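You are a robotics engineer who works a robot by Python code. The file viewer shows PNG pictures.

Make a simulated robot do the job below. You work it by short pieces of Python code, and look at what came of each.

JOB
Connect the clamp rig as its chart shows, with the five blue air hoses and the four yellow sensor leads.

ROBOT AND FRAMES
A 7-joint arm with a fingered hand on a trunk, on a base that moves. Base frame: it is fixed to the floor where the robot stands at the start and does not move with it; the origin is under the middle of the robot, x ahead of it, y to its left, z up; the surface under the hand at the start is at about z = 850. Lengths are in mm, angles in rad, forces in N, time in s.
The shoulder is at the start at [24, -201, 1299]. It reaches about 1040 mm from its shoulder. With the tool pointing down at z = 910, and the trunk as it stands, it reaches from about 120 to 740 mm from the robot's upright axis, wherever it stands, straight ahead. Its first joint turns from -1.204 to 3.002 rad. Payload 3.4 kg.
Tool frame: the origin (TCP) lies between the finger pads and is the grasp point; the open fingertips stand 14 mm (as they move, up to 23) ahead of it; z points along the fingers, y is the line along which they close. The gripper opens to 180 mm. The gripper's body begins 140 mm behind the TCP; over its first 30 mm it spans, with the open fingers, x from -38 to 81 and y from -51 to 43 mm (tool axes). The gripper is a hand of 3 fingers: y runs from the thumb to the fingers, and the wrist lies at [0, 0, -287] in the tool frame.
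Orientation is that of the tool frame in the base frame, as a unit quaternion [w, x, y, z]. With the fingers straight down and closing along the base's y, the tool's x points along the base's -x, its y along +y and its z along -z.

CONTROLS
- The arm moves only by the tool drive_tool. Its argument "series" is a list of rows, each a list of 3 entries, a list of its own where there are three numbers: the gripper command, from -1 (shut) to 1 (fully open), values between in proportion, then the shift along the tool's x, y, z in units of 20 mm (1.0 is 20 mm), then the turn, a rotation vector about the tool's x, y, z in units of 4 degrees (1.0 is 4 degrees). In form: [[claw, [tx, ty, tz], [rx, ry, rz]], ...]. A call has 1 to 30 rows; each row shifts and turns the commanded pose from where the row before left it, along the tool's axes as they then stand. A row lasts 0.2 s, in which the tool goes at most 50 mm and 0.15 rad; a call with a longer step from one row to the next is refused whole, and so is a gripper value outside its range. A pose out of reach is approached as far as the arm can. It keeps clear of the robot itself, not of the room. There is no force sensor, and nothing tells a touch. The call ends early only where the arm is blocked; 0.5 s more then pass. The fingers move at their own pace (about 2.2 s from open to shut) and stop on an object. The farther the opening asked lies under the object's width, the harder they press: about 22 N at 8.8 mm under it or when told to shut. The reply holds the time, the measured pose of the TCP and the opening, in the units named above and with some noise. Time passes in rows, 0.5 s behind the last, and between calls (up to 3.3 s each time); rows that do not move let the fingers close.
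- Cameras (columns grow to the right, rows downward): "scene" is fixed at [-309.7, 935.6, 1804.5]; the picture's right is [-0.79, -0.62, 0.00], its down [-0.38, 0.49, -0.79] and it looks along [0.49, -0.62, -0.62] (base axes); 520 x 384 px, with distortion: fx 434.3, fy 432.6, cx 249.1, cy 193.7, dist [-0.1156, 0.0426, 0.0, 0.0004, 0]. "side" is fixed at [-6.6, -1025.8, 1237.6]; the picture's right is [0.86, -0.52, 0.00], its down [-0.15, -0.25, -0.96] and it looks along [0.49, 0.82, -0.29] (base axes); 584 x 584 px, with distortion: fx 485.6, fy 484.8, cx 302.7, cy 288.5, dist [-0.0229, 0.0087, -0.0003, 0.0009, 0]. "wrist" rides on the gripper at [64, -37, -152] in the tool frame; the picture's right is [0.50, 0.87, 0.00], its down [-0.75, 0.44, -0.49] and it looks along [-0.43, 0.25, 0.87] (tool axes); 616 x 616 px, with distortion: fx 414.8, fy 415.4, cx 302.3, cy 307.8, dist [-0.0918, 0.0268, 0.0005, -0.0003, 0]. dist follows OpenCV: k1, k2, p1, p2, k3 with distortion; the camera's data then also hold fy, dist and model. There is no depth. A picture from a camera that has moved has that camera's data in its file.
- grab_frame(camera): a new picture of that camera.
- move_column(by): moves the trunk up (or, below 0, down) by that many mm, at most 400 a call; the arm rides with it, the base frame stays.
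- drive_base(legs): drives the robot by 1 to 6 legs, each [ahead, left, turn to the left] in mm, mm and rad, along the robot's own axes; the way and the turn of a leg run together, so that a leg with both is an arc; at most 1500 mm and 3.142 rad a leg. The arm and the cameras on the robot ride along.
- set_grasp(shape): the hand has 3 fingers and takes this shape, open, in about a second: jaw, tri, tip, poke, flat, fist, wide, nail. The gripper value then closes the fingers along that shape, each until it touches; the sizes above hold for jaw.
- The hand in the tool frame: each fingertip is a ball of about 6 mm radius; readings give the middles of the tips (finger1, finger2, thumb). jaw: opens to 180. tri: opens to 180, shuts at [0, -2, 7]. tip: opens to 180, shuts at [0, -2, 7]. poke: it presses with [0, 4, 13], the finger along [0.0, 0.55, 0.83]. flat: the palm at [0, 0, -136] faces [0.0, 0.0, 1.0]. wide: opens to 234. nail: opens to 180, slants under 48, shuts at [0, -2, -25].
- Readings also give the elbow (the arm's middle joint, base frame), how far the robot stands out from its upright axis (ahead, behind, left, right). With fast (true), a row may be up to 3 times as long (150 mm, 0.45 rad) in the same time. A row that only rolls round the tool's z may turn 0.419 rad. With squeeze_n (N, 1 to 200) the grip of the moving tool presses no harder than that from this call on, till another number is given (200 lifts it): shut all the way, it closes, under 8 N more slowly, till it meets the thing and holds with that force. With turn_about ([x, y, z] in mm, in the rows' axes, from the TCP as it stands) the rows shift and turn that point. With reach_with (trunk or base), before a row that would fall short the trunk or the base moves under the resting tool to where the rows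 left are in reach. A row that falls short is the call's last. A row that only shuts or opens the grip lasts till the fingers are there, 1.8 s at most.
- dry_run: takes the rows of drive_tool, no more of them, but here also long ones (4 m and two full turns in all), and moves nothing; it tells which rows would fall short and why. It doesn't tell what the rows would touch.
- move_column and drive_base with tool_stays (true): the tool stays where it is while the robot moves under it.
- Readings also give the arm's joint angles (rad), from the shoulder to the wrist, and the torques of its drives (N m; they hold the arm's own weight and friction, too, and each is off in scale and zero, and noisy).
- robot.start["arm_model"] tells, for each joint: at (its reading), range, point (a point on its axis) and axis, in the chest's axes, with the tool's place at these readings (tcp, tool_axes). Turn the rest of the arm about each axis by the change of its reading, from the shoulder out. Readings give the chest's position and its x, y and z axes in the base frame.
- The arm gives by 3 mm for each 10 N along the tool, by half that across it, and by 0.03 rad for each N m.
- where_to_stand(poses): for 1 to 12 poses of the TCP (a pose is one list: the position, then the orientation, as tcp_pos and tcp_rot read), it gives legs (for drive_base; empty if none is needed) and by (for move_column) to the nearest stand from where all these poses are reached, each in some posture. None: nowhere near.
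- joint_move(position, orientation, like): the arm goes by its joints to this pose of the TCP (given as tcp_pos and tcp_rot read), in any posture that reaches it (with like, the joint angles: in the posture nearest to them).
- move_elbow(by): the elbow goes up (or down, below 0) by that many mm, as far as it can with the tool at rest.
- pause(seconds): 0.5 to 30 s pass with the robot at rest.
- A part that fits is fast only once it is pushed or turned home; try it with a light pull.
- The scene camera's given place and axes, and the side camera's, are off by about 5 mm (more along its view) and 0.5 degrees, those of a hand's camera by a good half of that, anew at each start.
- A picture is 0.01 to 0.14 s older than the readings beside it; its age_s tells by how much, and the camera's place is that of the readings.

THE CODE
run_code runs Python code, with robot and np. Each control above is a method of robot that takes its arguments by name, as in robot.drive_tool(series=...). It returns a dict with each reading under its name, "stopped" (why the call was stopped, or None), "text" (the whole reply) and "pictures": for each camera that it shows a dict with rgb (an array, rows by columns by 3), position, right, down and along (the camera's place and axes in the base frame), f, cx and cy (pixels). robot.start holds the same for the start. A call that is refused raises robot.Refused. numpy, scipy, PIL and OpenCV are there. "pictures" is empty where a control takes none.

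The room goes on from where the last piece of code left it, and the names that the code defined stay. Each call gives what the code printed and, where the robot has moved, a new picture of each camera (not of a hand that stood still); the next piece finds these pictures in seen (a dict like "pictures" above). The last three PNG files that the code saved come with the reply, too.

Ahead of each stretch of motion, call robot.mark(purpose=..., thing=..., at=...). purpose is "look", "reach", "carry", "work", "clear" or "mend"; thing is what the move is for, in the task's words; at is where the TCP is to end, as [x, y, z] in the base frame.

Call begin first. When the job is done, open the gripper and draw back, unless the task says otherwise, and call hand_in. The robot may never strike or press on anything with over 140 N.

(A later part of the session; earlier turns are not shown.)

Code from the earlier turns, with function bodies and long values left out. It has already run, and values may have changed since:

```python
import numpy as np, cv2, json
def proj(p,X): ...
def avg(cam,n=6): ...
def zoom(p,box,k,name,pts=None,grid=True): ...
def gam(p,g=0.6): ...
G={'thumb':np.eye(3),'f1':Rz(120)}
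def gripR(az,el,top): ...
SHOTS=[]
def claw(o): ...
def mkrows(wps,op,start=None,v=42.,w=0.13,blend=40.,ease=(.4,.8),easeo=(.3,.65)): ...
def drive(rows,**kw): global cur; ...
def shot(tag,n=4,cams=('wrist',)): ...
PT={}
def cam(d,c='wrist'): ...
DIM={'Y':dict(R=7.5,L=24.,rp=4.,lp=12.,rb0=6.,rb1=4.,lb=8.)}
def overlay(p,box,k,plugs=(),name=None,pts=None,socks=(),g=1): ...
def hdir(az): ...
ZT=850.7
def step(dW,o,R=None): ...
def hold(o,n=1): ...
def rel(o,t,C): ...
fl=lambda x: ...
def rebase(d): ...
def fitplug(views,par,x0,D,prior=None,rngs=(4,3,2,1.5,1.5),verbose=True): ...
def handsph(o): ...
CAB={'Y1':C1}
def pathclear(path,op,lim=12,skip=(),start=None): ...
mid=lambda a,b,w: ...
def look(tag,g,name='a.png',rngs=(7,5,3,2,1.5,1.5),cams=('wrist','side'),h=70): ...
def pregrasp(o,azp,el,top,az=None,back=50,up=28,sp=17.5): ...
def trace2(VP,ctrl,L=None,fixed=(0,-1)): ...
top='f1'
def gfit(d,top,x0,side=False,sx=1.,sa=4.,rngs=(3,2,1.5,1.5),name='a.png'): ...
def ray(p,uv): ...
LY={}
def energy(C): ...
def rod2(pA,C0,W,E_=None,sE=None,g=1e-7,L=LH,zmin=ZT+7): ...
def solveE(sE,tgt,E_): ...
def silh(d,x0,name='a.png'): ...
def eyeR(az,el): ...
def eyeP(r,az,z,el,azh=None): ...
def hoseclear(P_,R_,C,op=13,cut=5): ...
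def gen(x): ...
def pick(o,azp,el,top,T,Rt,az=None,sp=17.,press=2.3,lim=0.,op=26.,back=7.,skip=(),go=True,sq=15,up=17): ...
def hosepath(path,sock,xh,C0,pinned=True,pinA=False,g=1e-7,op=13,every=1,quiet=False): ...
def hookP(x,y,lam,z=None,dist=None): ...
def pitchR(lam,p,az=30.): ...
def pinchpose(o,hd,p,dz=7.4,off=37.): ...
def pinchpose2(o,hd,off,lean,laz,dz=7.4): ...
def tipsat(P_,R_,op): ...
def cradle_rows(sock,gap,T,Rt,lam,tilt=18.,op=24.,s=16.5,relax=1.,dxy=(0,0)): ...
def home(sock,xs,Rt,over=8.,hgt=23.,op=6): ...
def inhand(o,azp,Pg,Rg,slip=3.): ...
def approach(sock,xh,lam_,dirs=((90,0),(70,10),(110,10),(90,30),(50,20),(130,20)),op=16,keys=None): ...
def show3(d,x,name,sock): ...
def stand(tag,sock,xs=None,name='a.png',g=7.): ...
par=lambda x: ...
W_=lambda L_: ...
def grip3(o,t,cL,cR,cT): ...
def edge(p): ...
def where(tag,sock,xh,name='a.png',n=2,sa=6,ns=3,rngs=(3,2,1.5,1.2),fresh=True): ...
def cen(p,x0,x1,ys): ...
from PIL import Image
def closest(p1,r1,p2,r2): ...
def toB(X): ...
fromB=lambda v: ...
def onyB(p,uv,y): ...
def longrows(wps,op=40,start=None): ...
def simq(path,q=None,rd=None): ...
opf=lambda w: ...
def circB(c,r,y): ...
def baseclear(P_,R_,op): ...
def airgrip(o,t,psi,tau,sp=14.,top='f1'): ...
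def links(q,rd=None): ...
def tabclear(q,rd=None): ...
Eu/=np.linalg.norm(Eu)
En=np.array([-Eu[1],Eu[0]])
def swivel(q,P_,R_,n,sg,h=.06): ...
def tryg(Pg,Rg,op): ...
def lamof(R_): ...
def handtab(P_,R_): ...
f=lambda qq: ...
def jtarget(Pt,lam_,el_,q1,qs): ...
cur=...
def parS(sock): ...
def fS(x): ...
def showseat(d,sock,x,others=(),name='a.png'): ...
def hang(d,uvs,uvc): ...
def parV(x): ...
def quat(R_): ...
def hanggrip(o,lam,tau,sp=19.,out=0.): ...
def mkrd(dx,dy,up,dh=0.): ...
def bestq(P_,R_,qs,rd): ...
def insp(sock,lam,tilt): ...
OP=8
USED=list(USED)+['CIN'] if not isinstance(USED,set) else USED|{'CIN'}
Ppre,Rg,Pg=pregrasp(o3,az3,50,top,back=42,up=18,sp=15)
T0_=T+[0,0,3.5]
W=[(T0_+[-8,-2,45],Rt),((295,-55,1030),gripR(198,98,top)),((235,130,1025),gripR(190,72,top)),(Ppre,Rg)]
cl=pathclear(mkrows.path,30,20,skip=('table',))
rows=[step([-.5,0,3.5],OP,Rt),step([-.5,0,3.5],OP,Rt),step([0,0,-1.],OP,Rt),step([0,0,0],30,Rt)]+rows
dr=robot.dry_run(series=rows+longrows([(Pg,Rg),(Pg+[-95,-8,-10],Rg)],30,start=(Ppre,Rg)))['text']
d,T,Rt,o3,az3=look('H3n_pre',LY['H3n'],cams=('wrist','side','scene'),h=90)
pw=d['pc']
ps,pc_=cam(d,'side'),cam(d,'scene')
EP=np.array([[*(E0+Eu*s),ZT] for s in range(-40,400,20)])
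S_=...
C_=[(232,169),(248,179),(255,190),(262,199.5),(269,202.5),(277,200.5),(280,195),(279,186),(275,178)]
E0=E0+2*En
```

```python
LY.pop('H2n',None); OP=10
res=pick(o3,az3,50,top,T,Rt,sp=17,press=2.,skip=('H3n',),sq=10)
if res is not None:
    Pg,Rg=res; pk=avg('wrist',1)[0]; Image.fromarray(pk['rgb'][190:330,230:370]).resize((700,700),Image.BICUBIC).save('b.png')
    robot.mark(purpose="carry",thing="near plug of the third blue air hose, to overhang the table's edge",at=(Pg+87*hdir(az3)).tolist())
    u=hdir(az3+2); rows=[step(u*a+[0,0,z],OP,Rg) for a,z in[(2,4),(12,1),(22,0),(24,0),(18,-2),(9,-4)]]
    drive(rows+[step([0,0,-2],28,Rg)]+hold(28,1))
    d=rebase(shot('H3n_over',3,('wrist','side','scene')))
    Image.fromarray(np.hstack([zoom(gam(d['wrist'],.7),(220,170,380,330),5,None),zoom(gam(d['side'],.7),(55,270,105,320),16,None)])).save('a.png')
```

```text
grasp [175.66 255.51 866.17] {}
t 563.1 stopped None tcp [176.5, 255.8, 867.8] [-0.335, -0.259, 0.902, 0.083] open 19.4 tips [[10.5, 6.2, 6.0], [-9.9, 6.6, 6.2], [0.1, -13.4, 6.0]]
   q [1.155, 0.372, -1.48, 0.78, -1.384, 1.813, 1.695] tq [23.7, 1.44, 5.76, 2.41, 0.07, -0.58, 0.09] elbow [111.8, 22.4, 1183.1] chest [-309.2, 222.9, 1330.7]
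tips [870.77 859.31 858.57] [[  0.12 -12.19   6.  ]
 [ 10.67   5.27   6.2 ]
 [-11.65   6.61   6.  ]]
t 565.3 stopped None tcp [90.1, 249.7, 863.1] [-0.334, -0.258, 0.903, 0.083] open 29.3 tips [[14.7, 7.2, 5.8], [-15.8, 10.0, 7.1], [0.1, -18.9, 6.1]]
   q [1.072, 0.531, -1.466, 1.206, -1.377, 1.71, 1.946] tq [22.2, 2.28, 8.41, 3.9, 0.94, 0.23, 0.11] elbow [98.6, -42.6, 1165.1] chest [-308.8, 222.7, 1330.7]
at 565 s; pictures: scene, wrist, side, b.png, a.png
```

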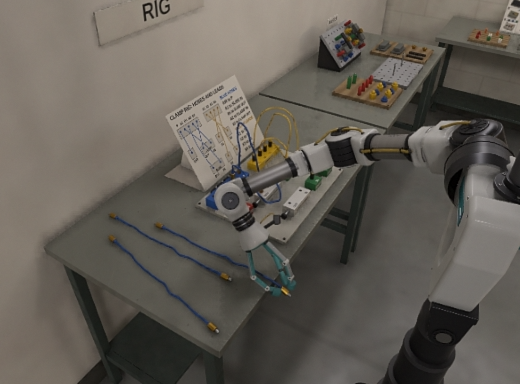

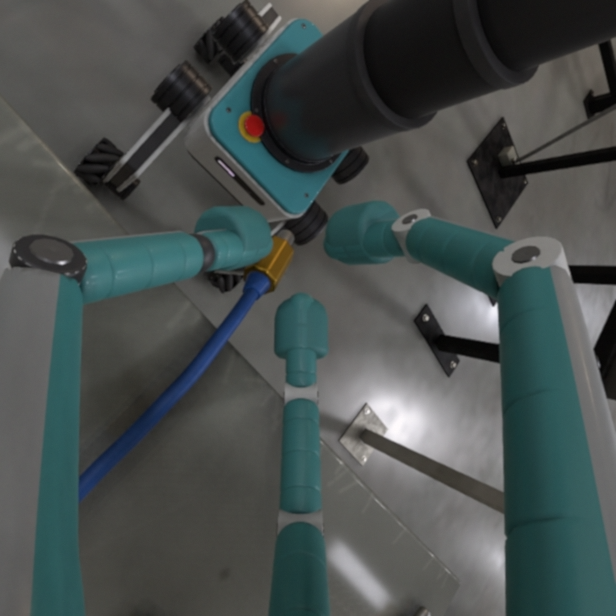

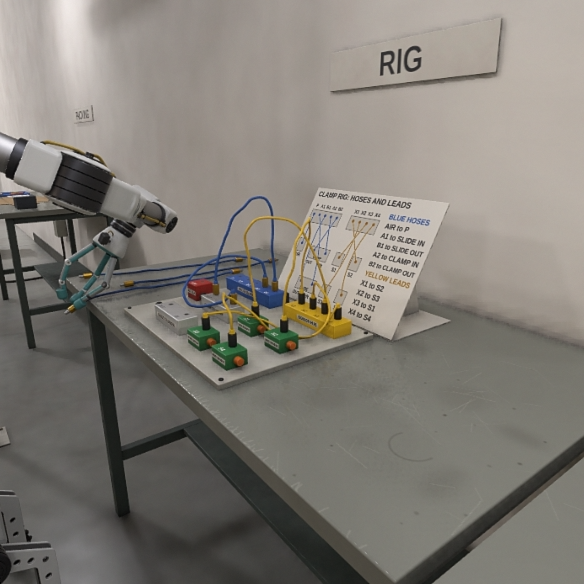

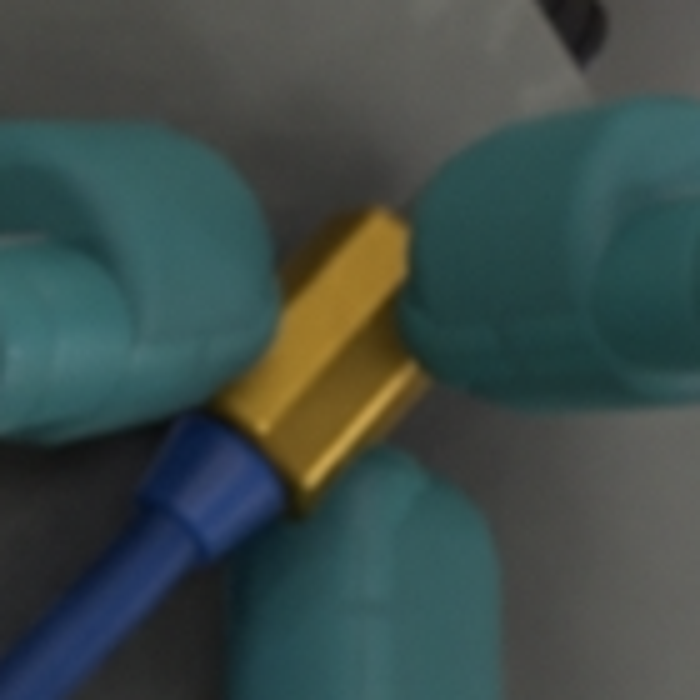

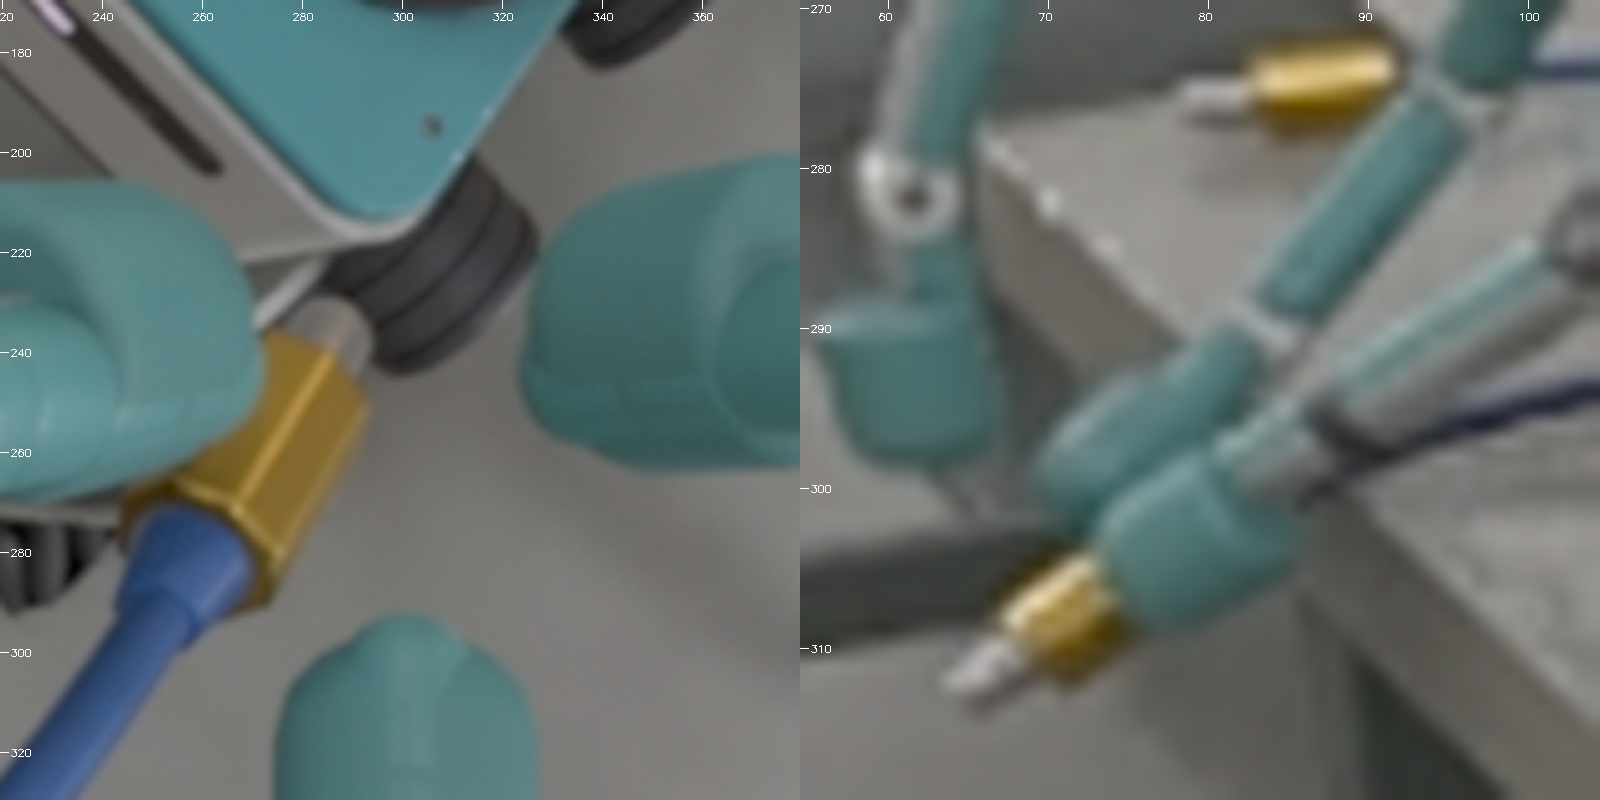

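```python
pw,ps=cam(d,'wrist'),cam(d,'side')
X0=closest(ps['position'],ray(ps,(69.5,310))[0],pw['position'],ray(pw,(279,246))[0]); X1=closest(ps['position'],ray(ps,(64.3,312.8))[0],pw['position'],ray(pw,(285,237))[0]); print(X0,X1)
x0=np.r_[X0[0],185,-28]
xp=fitplug([pw,ps],par,x0,DIM['B'],prior=lambda y:(y-x0)/[4,4,4,8,8],rngs=(5,4,3,2,1.5,1.5))
a=overlay(pw,(230,215,310,310),9,[(*par(xp),DIM['B'])],g=.7); b=overlay(ps,(55,290,95,325),24,[(*par(xp),DIM['B'])],g=.7); Image.fromarray(np.hstack([a[:b.shape[0]],b])).save('a.png')
o,t=par(xp)
def handtab2(P_,R_,op):
    S,N=handsph(op); C=P_+S[:,:3]@R_.T; dx=np.maximum(0,-((C[:,:2]-E0)@En)); dz=np.maximum(0,np.maximum(C[:,2]-ZT,ZT-35-C[:,2])); dv=np.hypot(dx,dz)-S[:,3]; return round(dv.min(),1),str(N[dv.argmin()])
for tau in(22,26,30,34):
    Pg,Rg=airgrip(o,t,0,tau,19); print(tau,Pg.round(1),'el',round(np.degrees(np.arcsin(-Rg[2,2]))),handtab2(Pg,Rg,26))
```

```text
(array([ 77.08, 244.64, 834.36]), np.float64(-1.2784690246744763)) (array([ 66.23, 245.77, 827.82]), np.float64(2.652966999896888))
fit [ 77.05 246.23 832.88 185.32 -26.83] n [119, 12] med 0.19 sd [0.57 0.37 0.97 0.54 0.69]
22 [ 95.3 247.9 845.3] el 49 (np.float64(-7.3), 'f2m')
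26 [ 94.4 247.9 845.5] el 53 (np.float64(-7.0), 'f2m')
30 [ 93.5 247.8 845.8] el 57 (np.float64(-6.3), 'f2m')
34 [ 92.6 247.7 846.1] el 61 (np.float64(-4.1), 'f2m')
at 565 s; pictures: a.png
```

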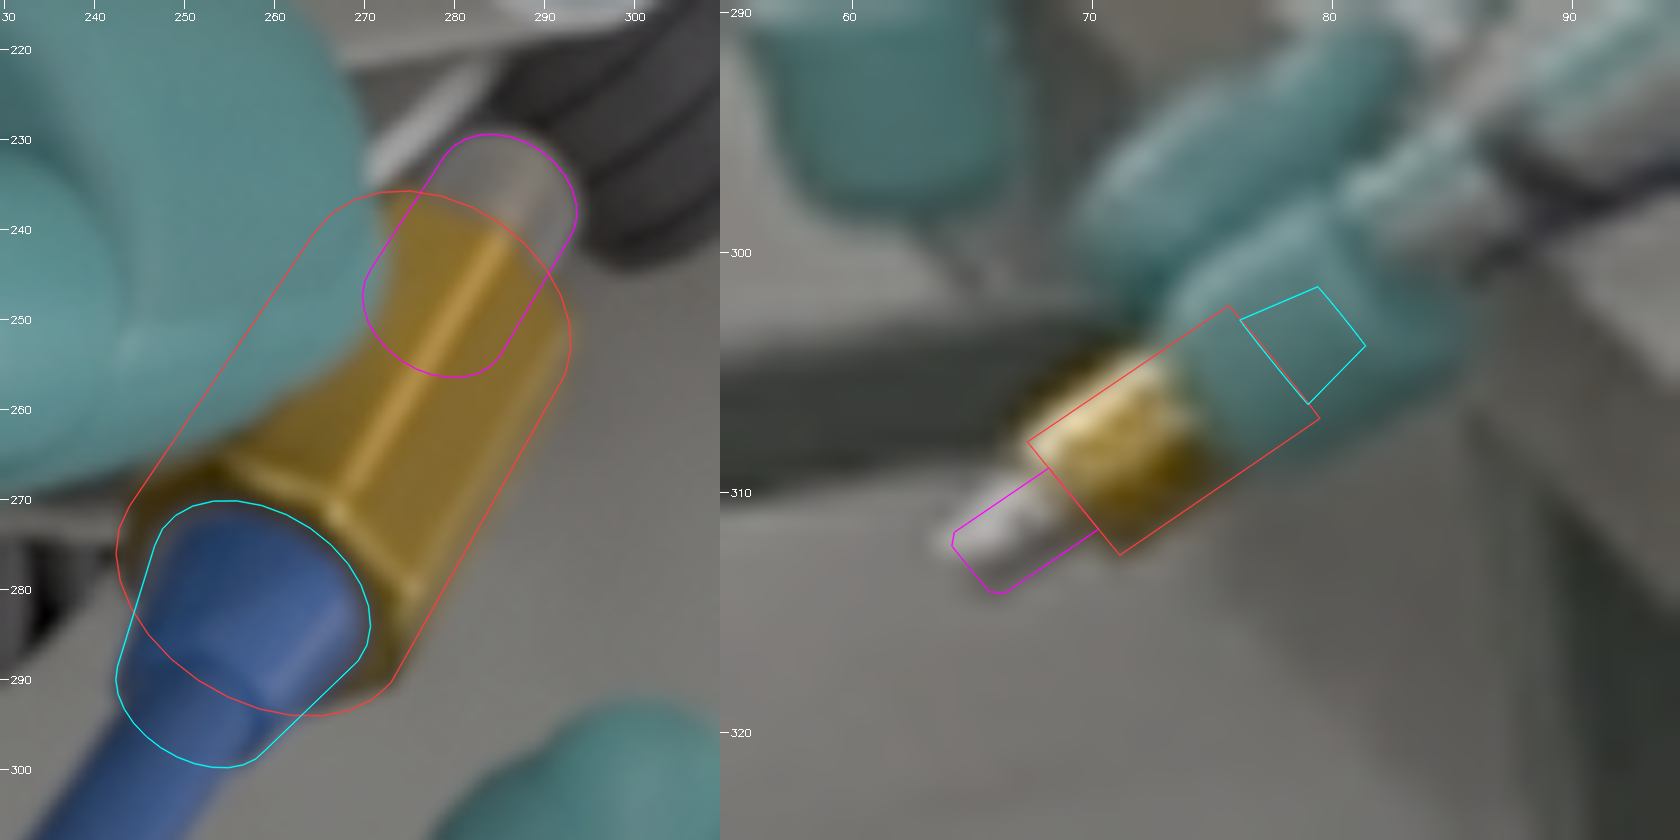

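```python
for sp in(17,19):
    for tau in(34,38,42,46):
        Pg,Rg=airgrip(o,t,0,tau,sp); print(sp,tau,Pg.round(1),'el',round(np.degrees(np.arcsin(-Rg[2,2]))),handtab2(Pg,Rg,24),handtab2(Pg,Rg,12))
```

```text
17 34 [ 90.8 247.5 845.2] el 61 (np.float64(-2.6), 'f2m') (np.float64(0.1), 'f2m')
17 38 [ 89.8 247.4 845.5] el 65 (np.float64(-0.1), 'f2m') (np.float64(2.8), 'f2m')
17 42 [ 88.8 247.3 845.9] el 69 (np.float64(2.7), 'f2m') (np.float64(5.6), 'f2m')
17 46 [ 87.7 247.2 846.3] el 73 (np.float64(5.7), 'f2m') (np.float64(8.6), 'f2m')
19 34 [ 92.6 247.7 846.1] el 61 (np.float64(-3.6), 'f2m') (np.float64(-0.7), 'f2m')
19 38 [ 91.6 247.6 846.4] el 65 (np.float64(-0.8), 'f2m') (np.float64(2.1), 'f2m')
19 42 [ 90.6 247.5 846.8] el 69 (np.float64(2.1), 'f2m') (np.float64(5.0), 'f2m')
19 46 [ 89.5 247.4 847.2] el 73 (np.float64(5.1), 'f2m') (np.float64(8.0), 'f2m')
at 565 s; pictures: none, as the robot has not moved
```

```python
Pg,Rg=airgrip(o,t,0,39,18); T,R=d['T'],d['R']
rows=mkrows([(Pg+[-1,0,8],mid(R,Rg,.85)),(Pg,Rg)],28,start=(T,R),v=[9,5],w=.11,blend=5,ease=(.7,),easeo=(.6,))
for P_,R_ in mkrows.path: v=tipsat(P_,R_,27)-o; s=v@t; print(P_.round(1),s.round(1),np.linalg.norm(v-np.outer(s,t),axis=1).round(1),handtab2(P_,R_,26))
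robot.mark(purpose="reach",thing="near plug of the third blue air hose",at=Pg.tolist())
drive([[claw(24)]+r_[1:] for r_ in rows])
d=rebase(shot('H3n_over2',2,('wrist','side'))); pw=cam(d,'wrist')
xp2=fitplug([pw,cam(d,'side')],par,xp,DIM['B'],prior=lambda y:(y-xp)/[1.,1.,1.,2,2],rngs=(4,3,2,1.5))
rel(*par(xp2),d['T']+np.array(cur['fingertips'])@d['R'].T); overlay(pw,(240,195,360,315),8,[(*par(xp2),DIM['B'])],'a.png',g=.7)
```

```text
[ 89.5 249.2 860.6] [ -8.8 -22.6 -21.2] [33.5 19.7 17. ] (np.float64(5.9), 'f2d')
[ 89.5 248.3 857.1] [ -6.  -21.8 -20.9] [28.9 18.1 16.6] (np.float64(5.5), 'f2d')
[ 89.7 247.6 852.7] [ -3.1 -20.6 -20.3] [23.5 17.  16.7] (np.float64(4.1), 'f2m')
[ 90.1 247.5 848.6] [ -1.3 -19.4 -19.3] [19.  17.4 17.3] (np.float64(1.3), 'f2m')
[ 90.5 247.5 846.1] [ -0.3 -18.7 -18.7] [16.4 18.  18. ] (np.float64(-0.3), 'f2m')
t 567.0 stopped None tcp [90.1, 247.1, 845.1] [-0.204, -0.294, 0.933, 0.045] open 24.6 tips [[15.7, 9.1, 7.4], [-16.1, 8.8, 7.1], [0.1, -17.5, 6.7]]
   q [1.096, 0.614, -1.494, 1.487, -1.585, 1.55, 2.084] tq [20.63, 3.24, 8.83, 4.74, 0.81, -0.01, 0.18] elbow [95.7, -72.3, 1179.6] chest [-309.0, 222.5, 1330.7]
fit [ 76.94 246.54 833.86 184.88 -28.53] n [147, 15] med 0.38 sd [0.27 0.22 0.62 0.48 0.73]
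   s -0.0 side 0.2 up 14.1 dist 14.1
   s -17.1 side -15.3 up -7.9 dist 17.2
   s -16.9 side 15.6 up -6.6 dist 16.9
at 567 s; pictures: scene, wrist, side, a.png
```

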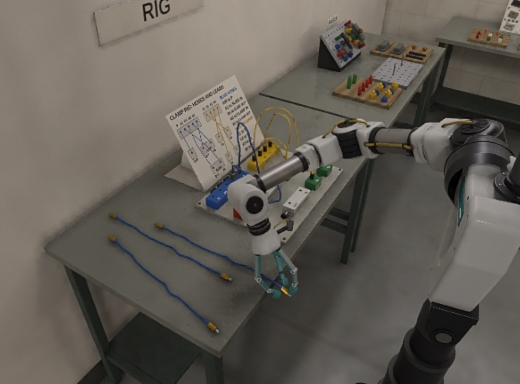

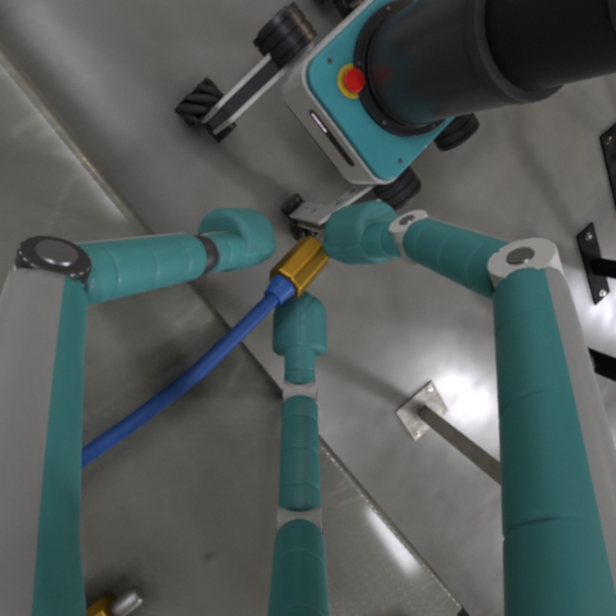

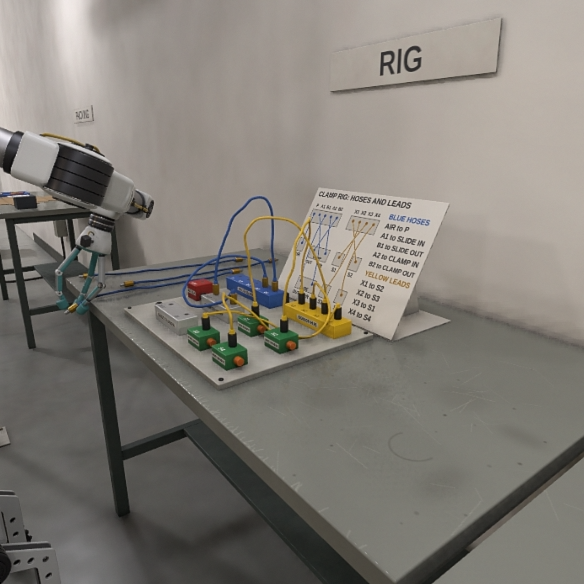

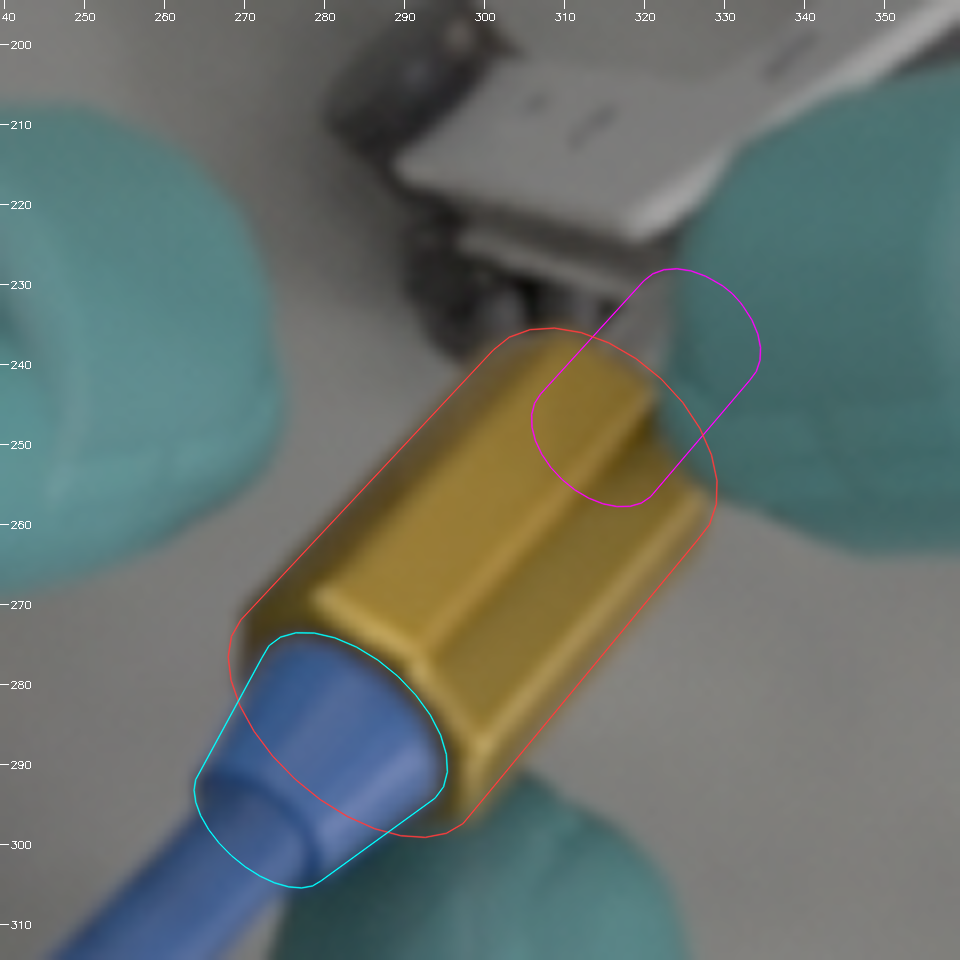

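```python
o,t=par(xp2); R=d['R']; sh=-2.3*t+[0,0,.5]
drive([step(sh*.7,24,R),step(sh*.3,20.5,R),step([0,0,0],20.5,R)]+hold(8,2),squeeze_n=15); OP=8
d=rebase(shot('H3n_grip',2,('wrist','side','scene')))
Rf=d['R']@G['f1']; pg=Rf.T@(o-17*t-d['T']); tg=Rf.T@t; xh0=np.r_[pg,np.degrees(np.arctan2(-tg[1],tg[2])),np.degrees(np.arcsin(tg[0]))]; print(xh0)
xh=gfit(d,'f1',[-1,2,xh0[2],28,0],sa=10,rngs=(4,3,2,1.5,1.5))
```

```text
t 568.7 stopped None tcp [92.4, 246.4, 846.3] [-0.204, -0.293, 0.933, 0.045] open 15.5 tips [[5.2, 3.2, 5.6], [-9.0, 7.4, 6.0], [-0.5, -11.9, 6.2]]
   q [1.1, 0.614, -1.492, 1.484, -1.583, 1.553, 2.08] tq [20.9, 2.29, 8.96, 4.55, 0.94, 0.14, 0.12] elbow [94.7, -71.4, 1178.8] chest [-309.0, 222.5, 1330.7]
[ 0.74  2.2   4.72 37.38  0.  ]
fit [-1.52  4.45  5.19 29.   -2.56] n [66] med 0.21 sd [0.32 0.26 0.89 1.16 0.56]
   s -11.6 side -2.0 up 9.0 dist 9.2
   s -16.7 side -12.5 up -0.1 dist 12.5
   s -16.7 side 8.5 up -2.2 dist 8.8
tip [-2.82 -9.59 30.53]
at 569 s; pictures: scene, wrist, side, a.png
```

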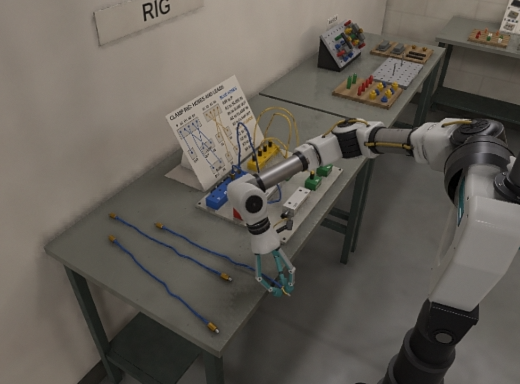

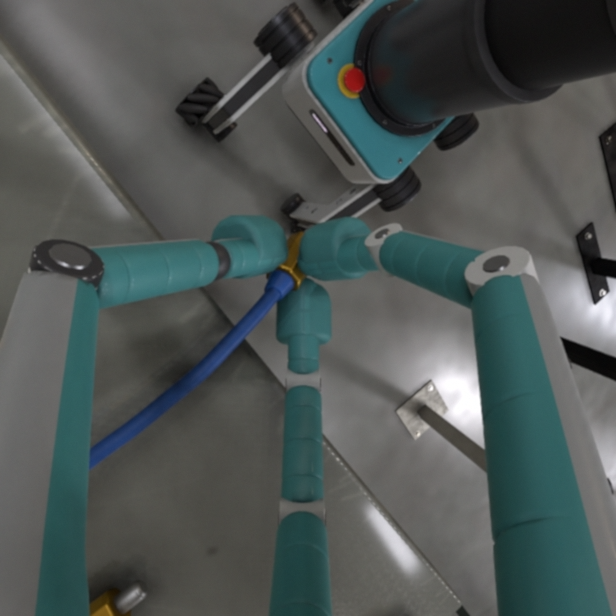

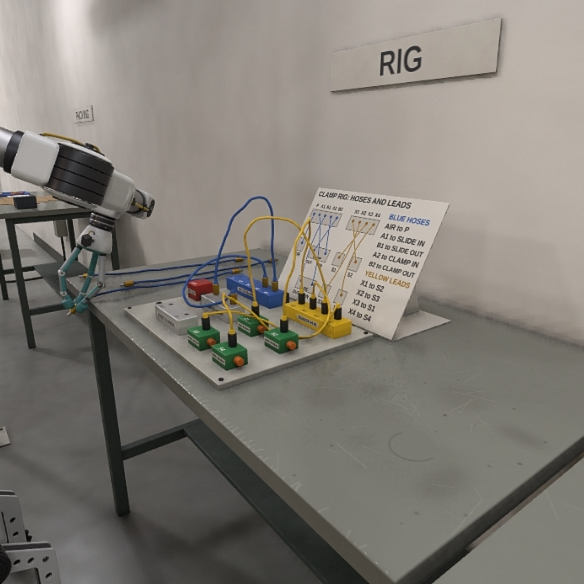

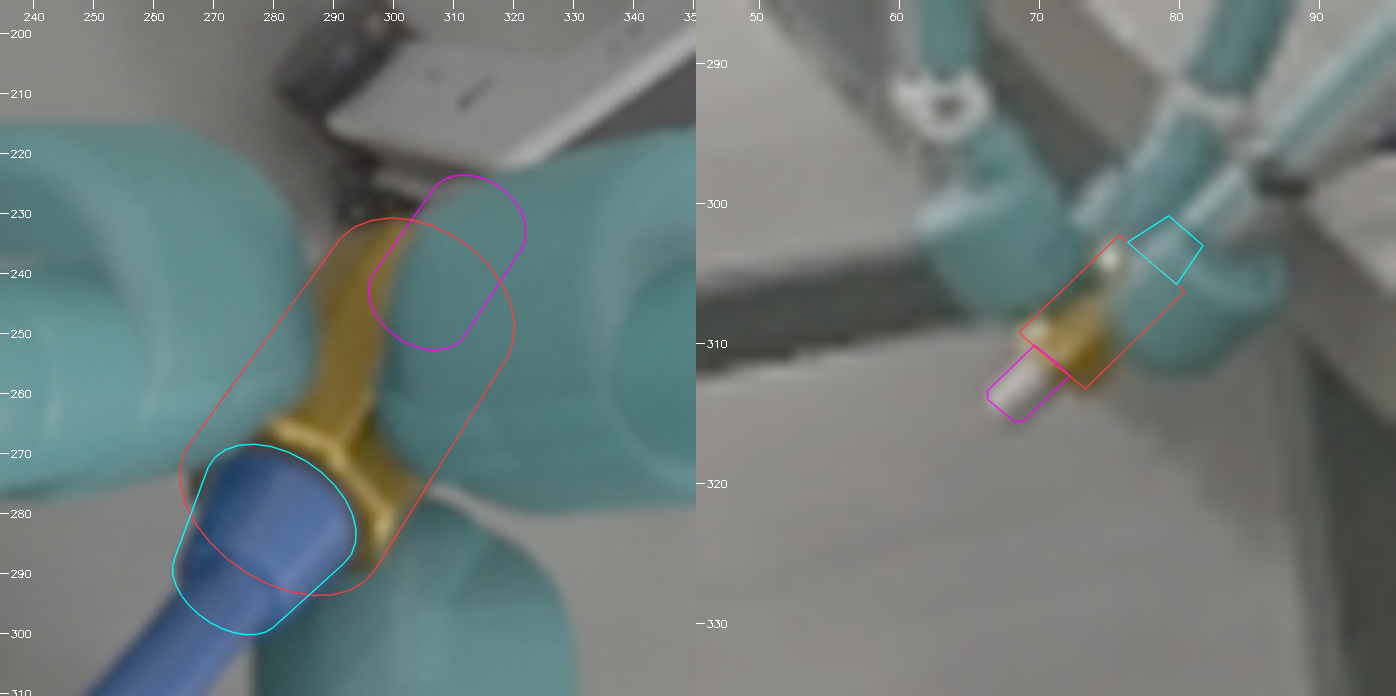

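```python
for s in SHOTS:
    if s['tag'] in('H2_out','A2_st','A2_hover','H2f_pre2'): print(s['tag'],[k for k in s if k in('side','scene')])
so=[s for s in SHOTS if s['tag']=='H2_out'][0]
EP=np.array([[*(E0+Eu*s),ZT] for s in range(100,400,20)])
Image.fromarray(np.hstack([zoom(gam(so['side'],.75),(50,260,180,350),8,None,proj(cam(so,'side'),EP)),zoom(gam(so['scene'],.7),(210,225,320,315),8,None,proj(cam(so,'scene'),EP))])).save('a.png')
```

```text
A2_hover ['side', 'scene']
A2_st ['side']
H2_out ['side', 'scene']
H2f_pre2 ['side', 'scene']
at 569 s; pictures: a.png
```

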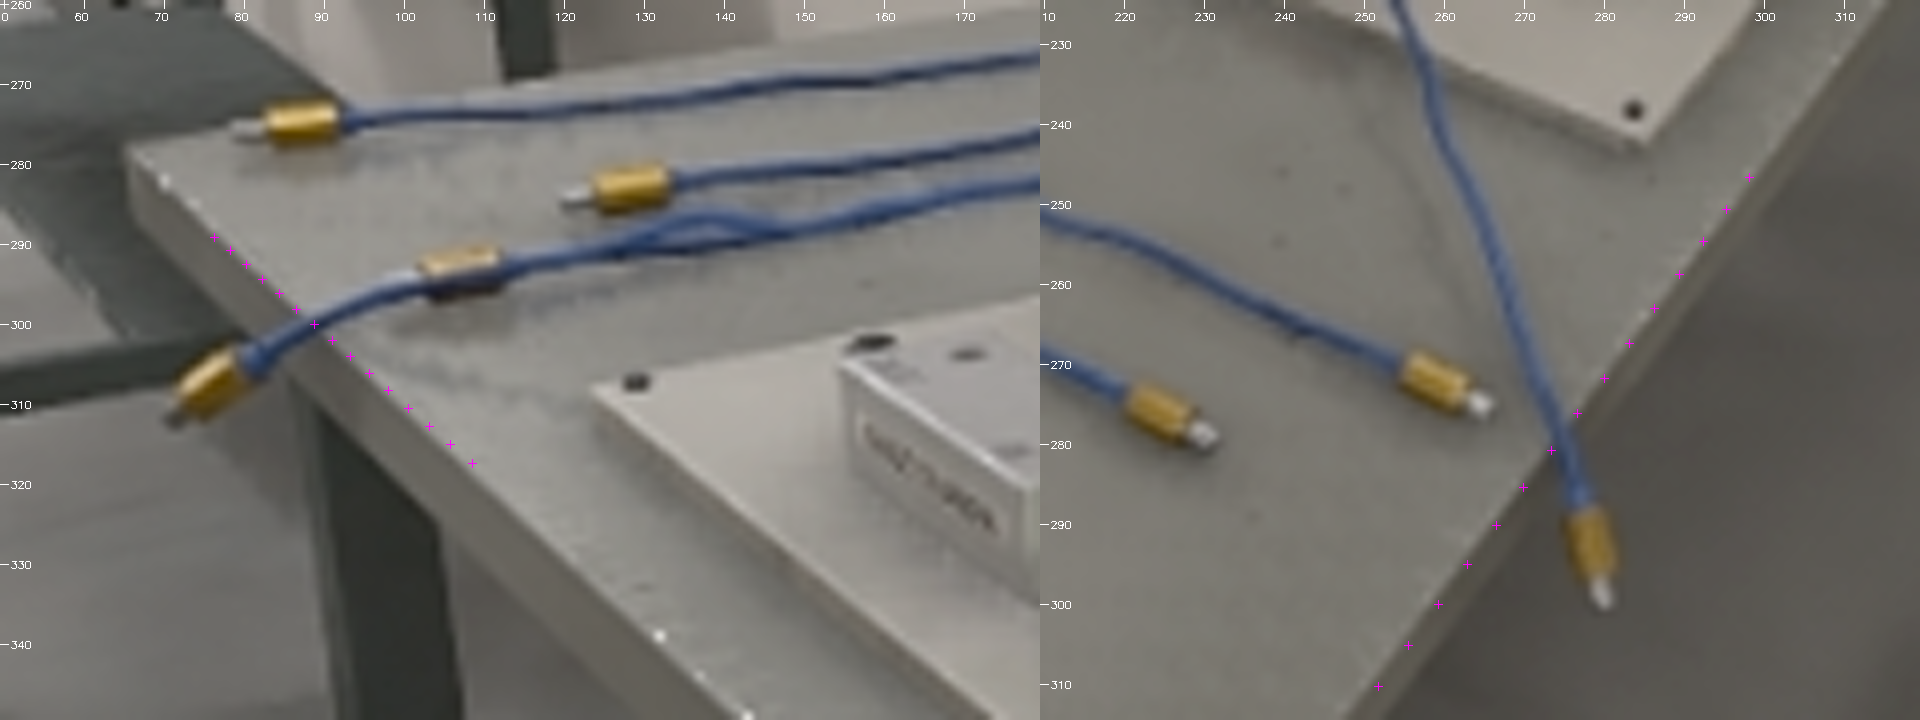

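```python
R=d['R']; u=hdir(185)
robot.mark(purpose="mend",thing="near plug of the third blue air hose",at=(d['T']+u*11+[0,0,-13]).tolist())
drive([step(u*5+[0,0,-4],OP,R),step(u*6+[0,0,-7],OP,R),step([0,0,-2],26,R)]+hold(26,1))
d=rebase(shot('H3n_over3',2,('wrist','side'))); pw,ps=cam(d,'wrist'),cam(d,'side')
x0=xp2+np.r_[u[:2]*9,-13,0,-10]
xp=fitplug([pw,ps],par,x0,DIM['B'],prior=lambda y:(y-x0)/[4,4,4,8,8],rngs=(8,6,4,3,2,1.5,1.5))
a=overlay(pw,(230,205,330,310),8,[(*par(xp),DIM['B'])],g=.7); b=overlay(ps,(50,293,95,328),24,[(*par(xp),DIM['B'])],g=.7); Image.fromarray(np.hstack([a[:b.shape[0]],b])).save('a.png')
o,t=par(xp); rel(o,t,d['T']+np.array(cur['fingertips'])@d['R'].T)
for tau in(18,22,26):
    Pg,Rg=airgrip(o,t,0,tau,19); print(tau,Pg.round(1),'el',round(np.degrees(np.arcsin(-Rg[2,2]))),handtab2(Pg,Rg,26))
```

```text
t 570.3 stopped None tcp [82.1, 246.4, 835.5] [-0.204, -0.294, 0.933, 0.045] open 25.4 tips [[9.9, 4.9, 5.2], [-14.1, 9.4, 5.6], [0.3, -18.0, 6.2]]
   q [1.079, 0.616, -1.501, 1.494, -1.599, 1.531, 2.089] tq [20.44, 2.56, 9.02, 4.16, 0.92, 0.11, 0.13] elbow [91.0, -73.8, 1175.3] chest [-309.1, 222.5, 1330.7]
fit [ 69.59 244.87 818.95 186.55 -38.53] n [128, 15] med 0.23 sd [0.33 0.27 0.84 0.57 0.79]
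   s -9.4 side 0.1 up 12.3 dist 12.3
   s -17.9 side -15.3 up -4.6 dist 16.0
   s -17.3 side 15.6 up -5.5 dist 16.5
18 [ 85.8 246.7 834.7] el 57 (np.float64(-7.6), 'f2m')
22 [ 84.9 246.6 834.8] el 61 (np.float64(-4.9), 'f2m')
26 [ 84.  246.5 834.9] el 65 (np.float64(-1.4), 'f2m')
at 570 s; pictures: scene, wrist, side, a.png
```

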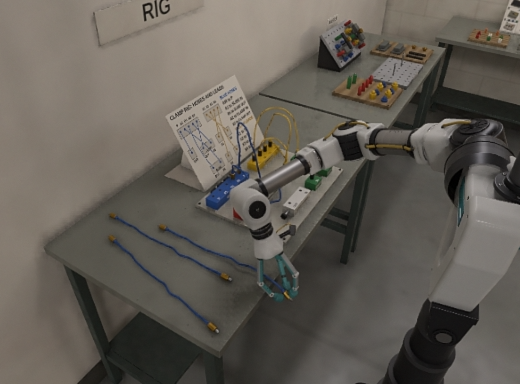

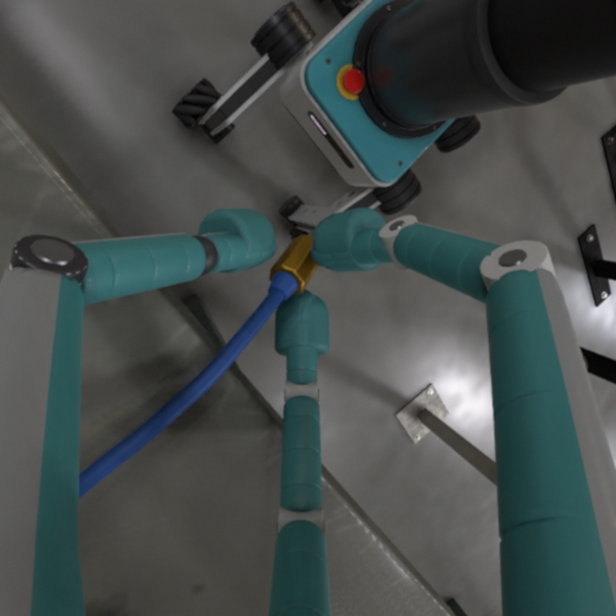

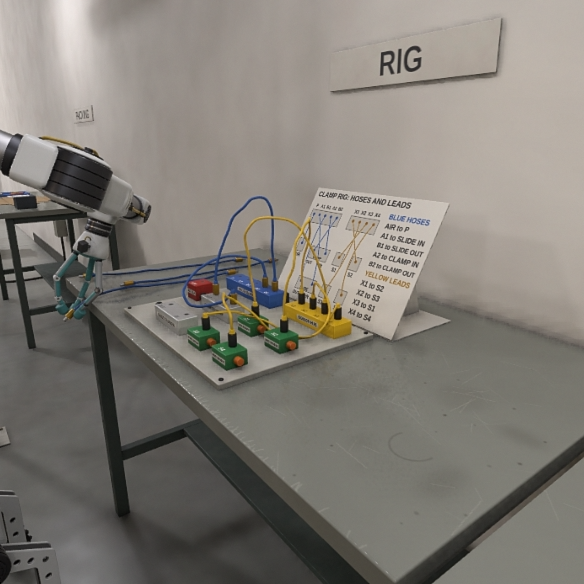

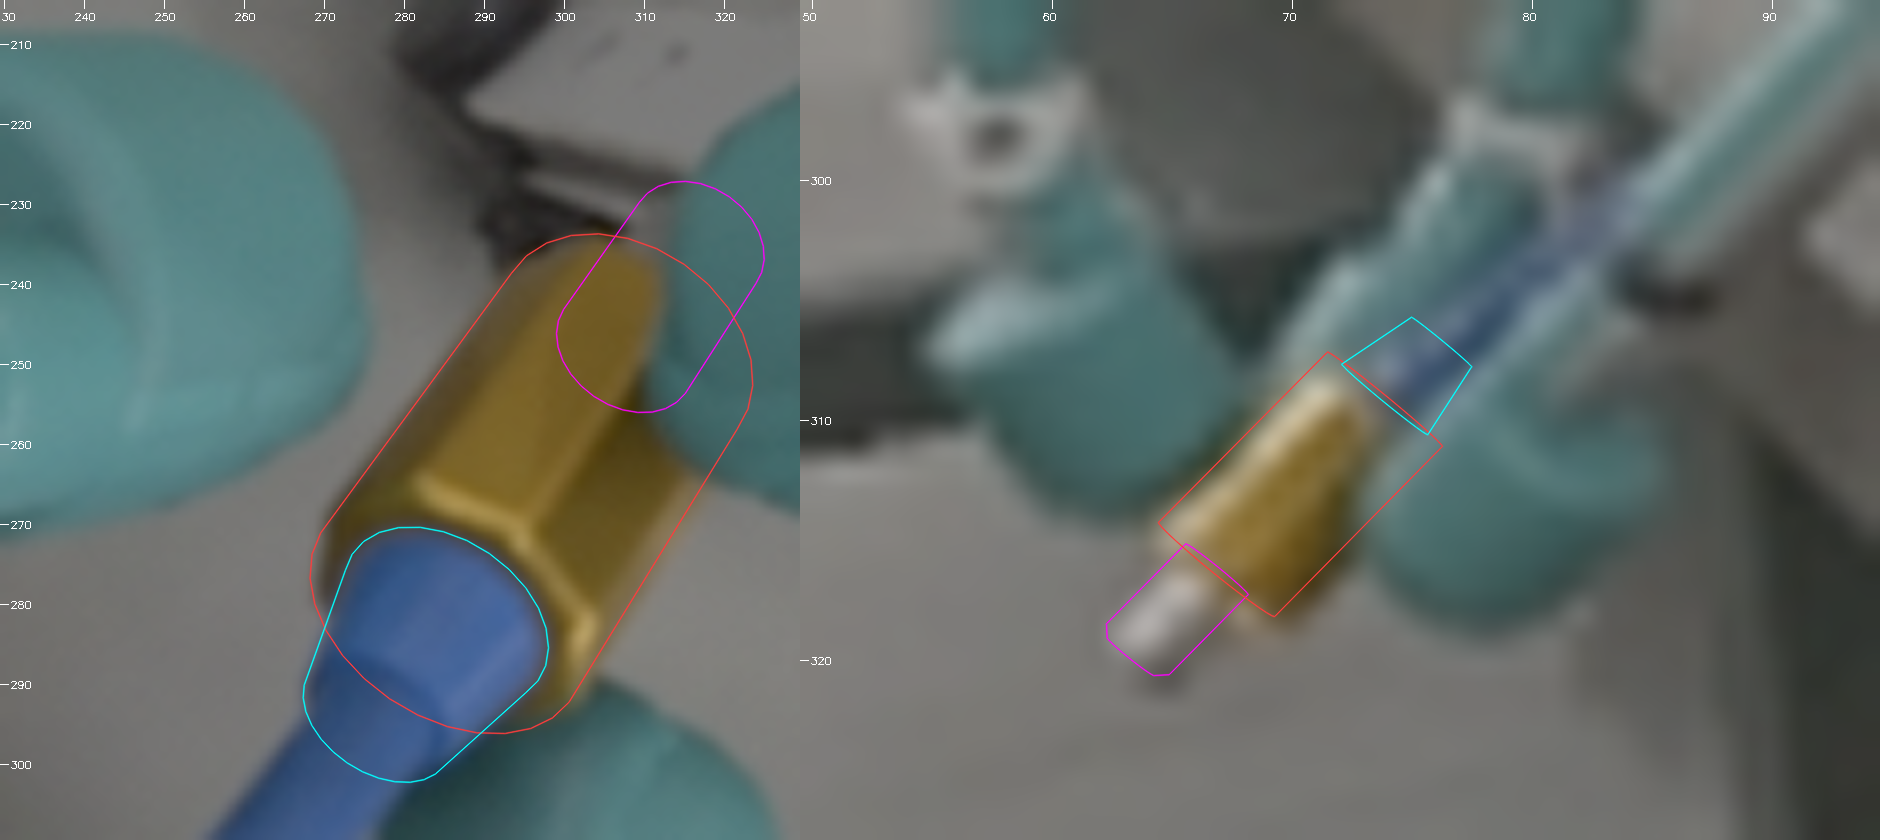

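```python
T,R=d['T'],d['R']; R2=gripR(186,69,top)
drive(mkrows([(T+[-.5,0,1],R2)],37,start=(T,R),v=5,w=.06,ease=(),easeo=())+hold(37,1))
d=rebase(shot('H3n_over4',2,('wrist','side'))); pw,ps=cam(d,'wrist'),cam(d,'side'); x0=xp.copy()
xp=fitplug([pw,ps],par,x0,DIM['B'],prior=lambda y:(y-x0)/[3,3,3,6,6],rngs=(6,4,3,2,1.5,1.5))
a=overlay(pw,(230,205,330,310),8,[(*par(xp),DIM['B'])],g=.7); b=overlay(ps,(50,293,95,328),24,[(*par(xp),DIM['B'])],g=.7); Image.fromarray(np.hstack([a[:b.shape[0]],b])).save('a.png')
o,t=par(xp); rel(o,t,d['T']+np.array(cur['fingertips'])@d['R'].T)
for tau in(22,26,30):
    Pg,Rg=airgrip(o,t,0,tau,18); print(tau,Pg.round(1),'el',round(np.degrees(np.arcsin(-Rg[2,2]))),handtab2(Pg,Rg,21),handtab2(Pg,Rg,12))
```

```text
t 571.2 stopped None tcp [82.5, 246.2, 835.6] [-0.177, -0.305, 0.935, 0.038] open 37.6 tips [[20.9, 11.7, 6.8], [-21.4, 11.2, 6.9], [-0.6, -24.9, 6.9]]
   q [1.087, 0.63, -1.506, 1.553, -1.644, 1.51, 2.119] tq [21.08, 2.42, 8.78, 4.69, 0.8, -0.01, 0.18] elbow [93.0, -78.9, 1179.6] chest [-309.1, 222.4, 1330.7]
fit [ 70.05 245.71 817.41 186.   -39.3 ] n [165, 21] med 0.27 sd [0.23 0.24 0.72 0.51 0.55]
   s -2.9 side 0.2 up 24.2 dist 24.2
   s -21.2 side -20.7 up -7.7 dist 22.1
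   s -21.2 side 21.0 up -7.9 dist 22.4
22 [ 84.4 247.2 832.8] el 61 (np.float64(-4.5), 'f2m') (np.float64(-2.7), 'f2m')
26 [ 83.5 247.1 832.9] el 65 (np.float64(-1.2), 'f2m') (np.float64(0.7), 'f2m')
30 [ 82.6 247.  832.9] el 69 (np.float64(2.4), 'f2m') (np.float64(4.2), 'f2m')
at 571 s; pictures: scene, wrist, side, a.png
```

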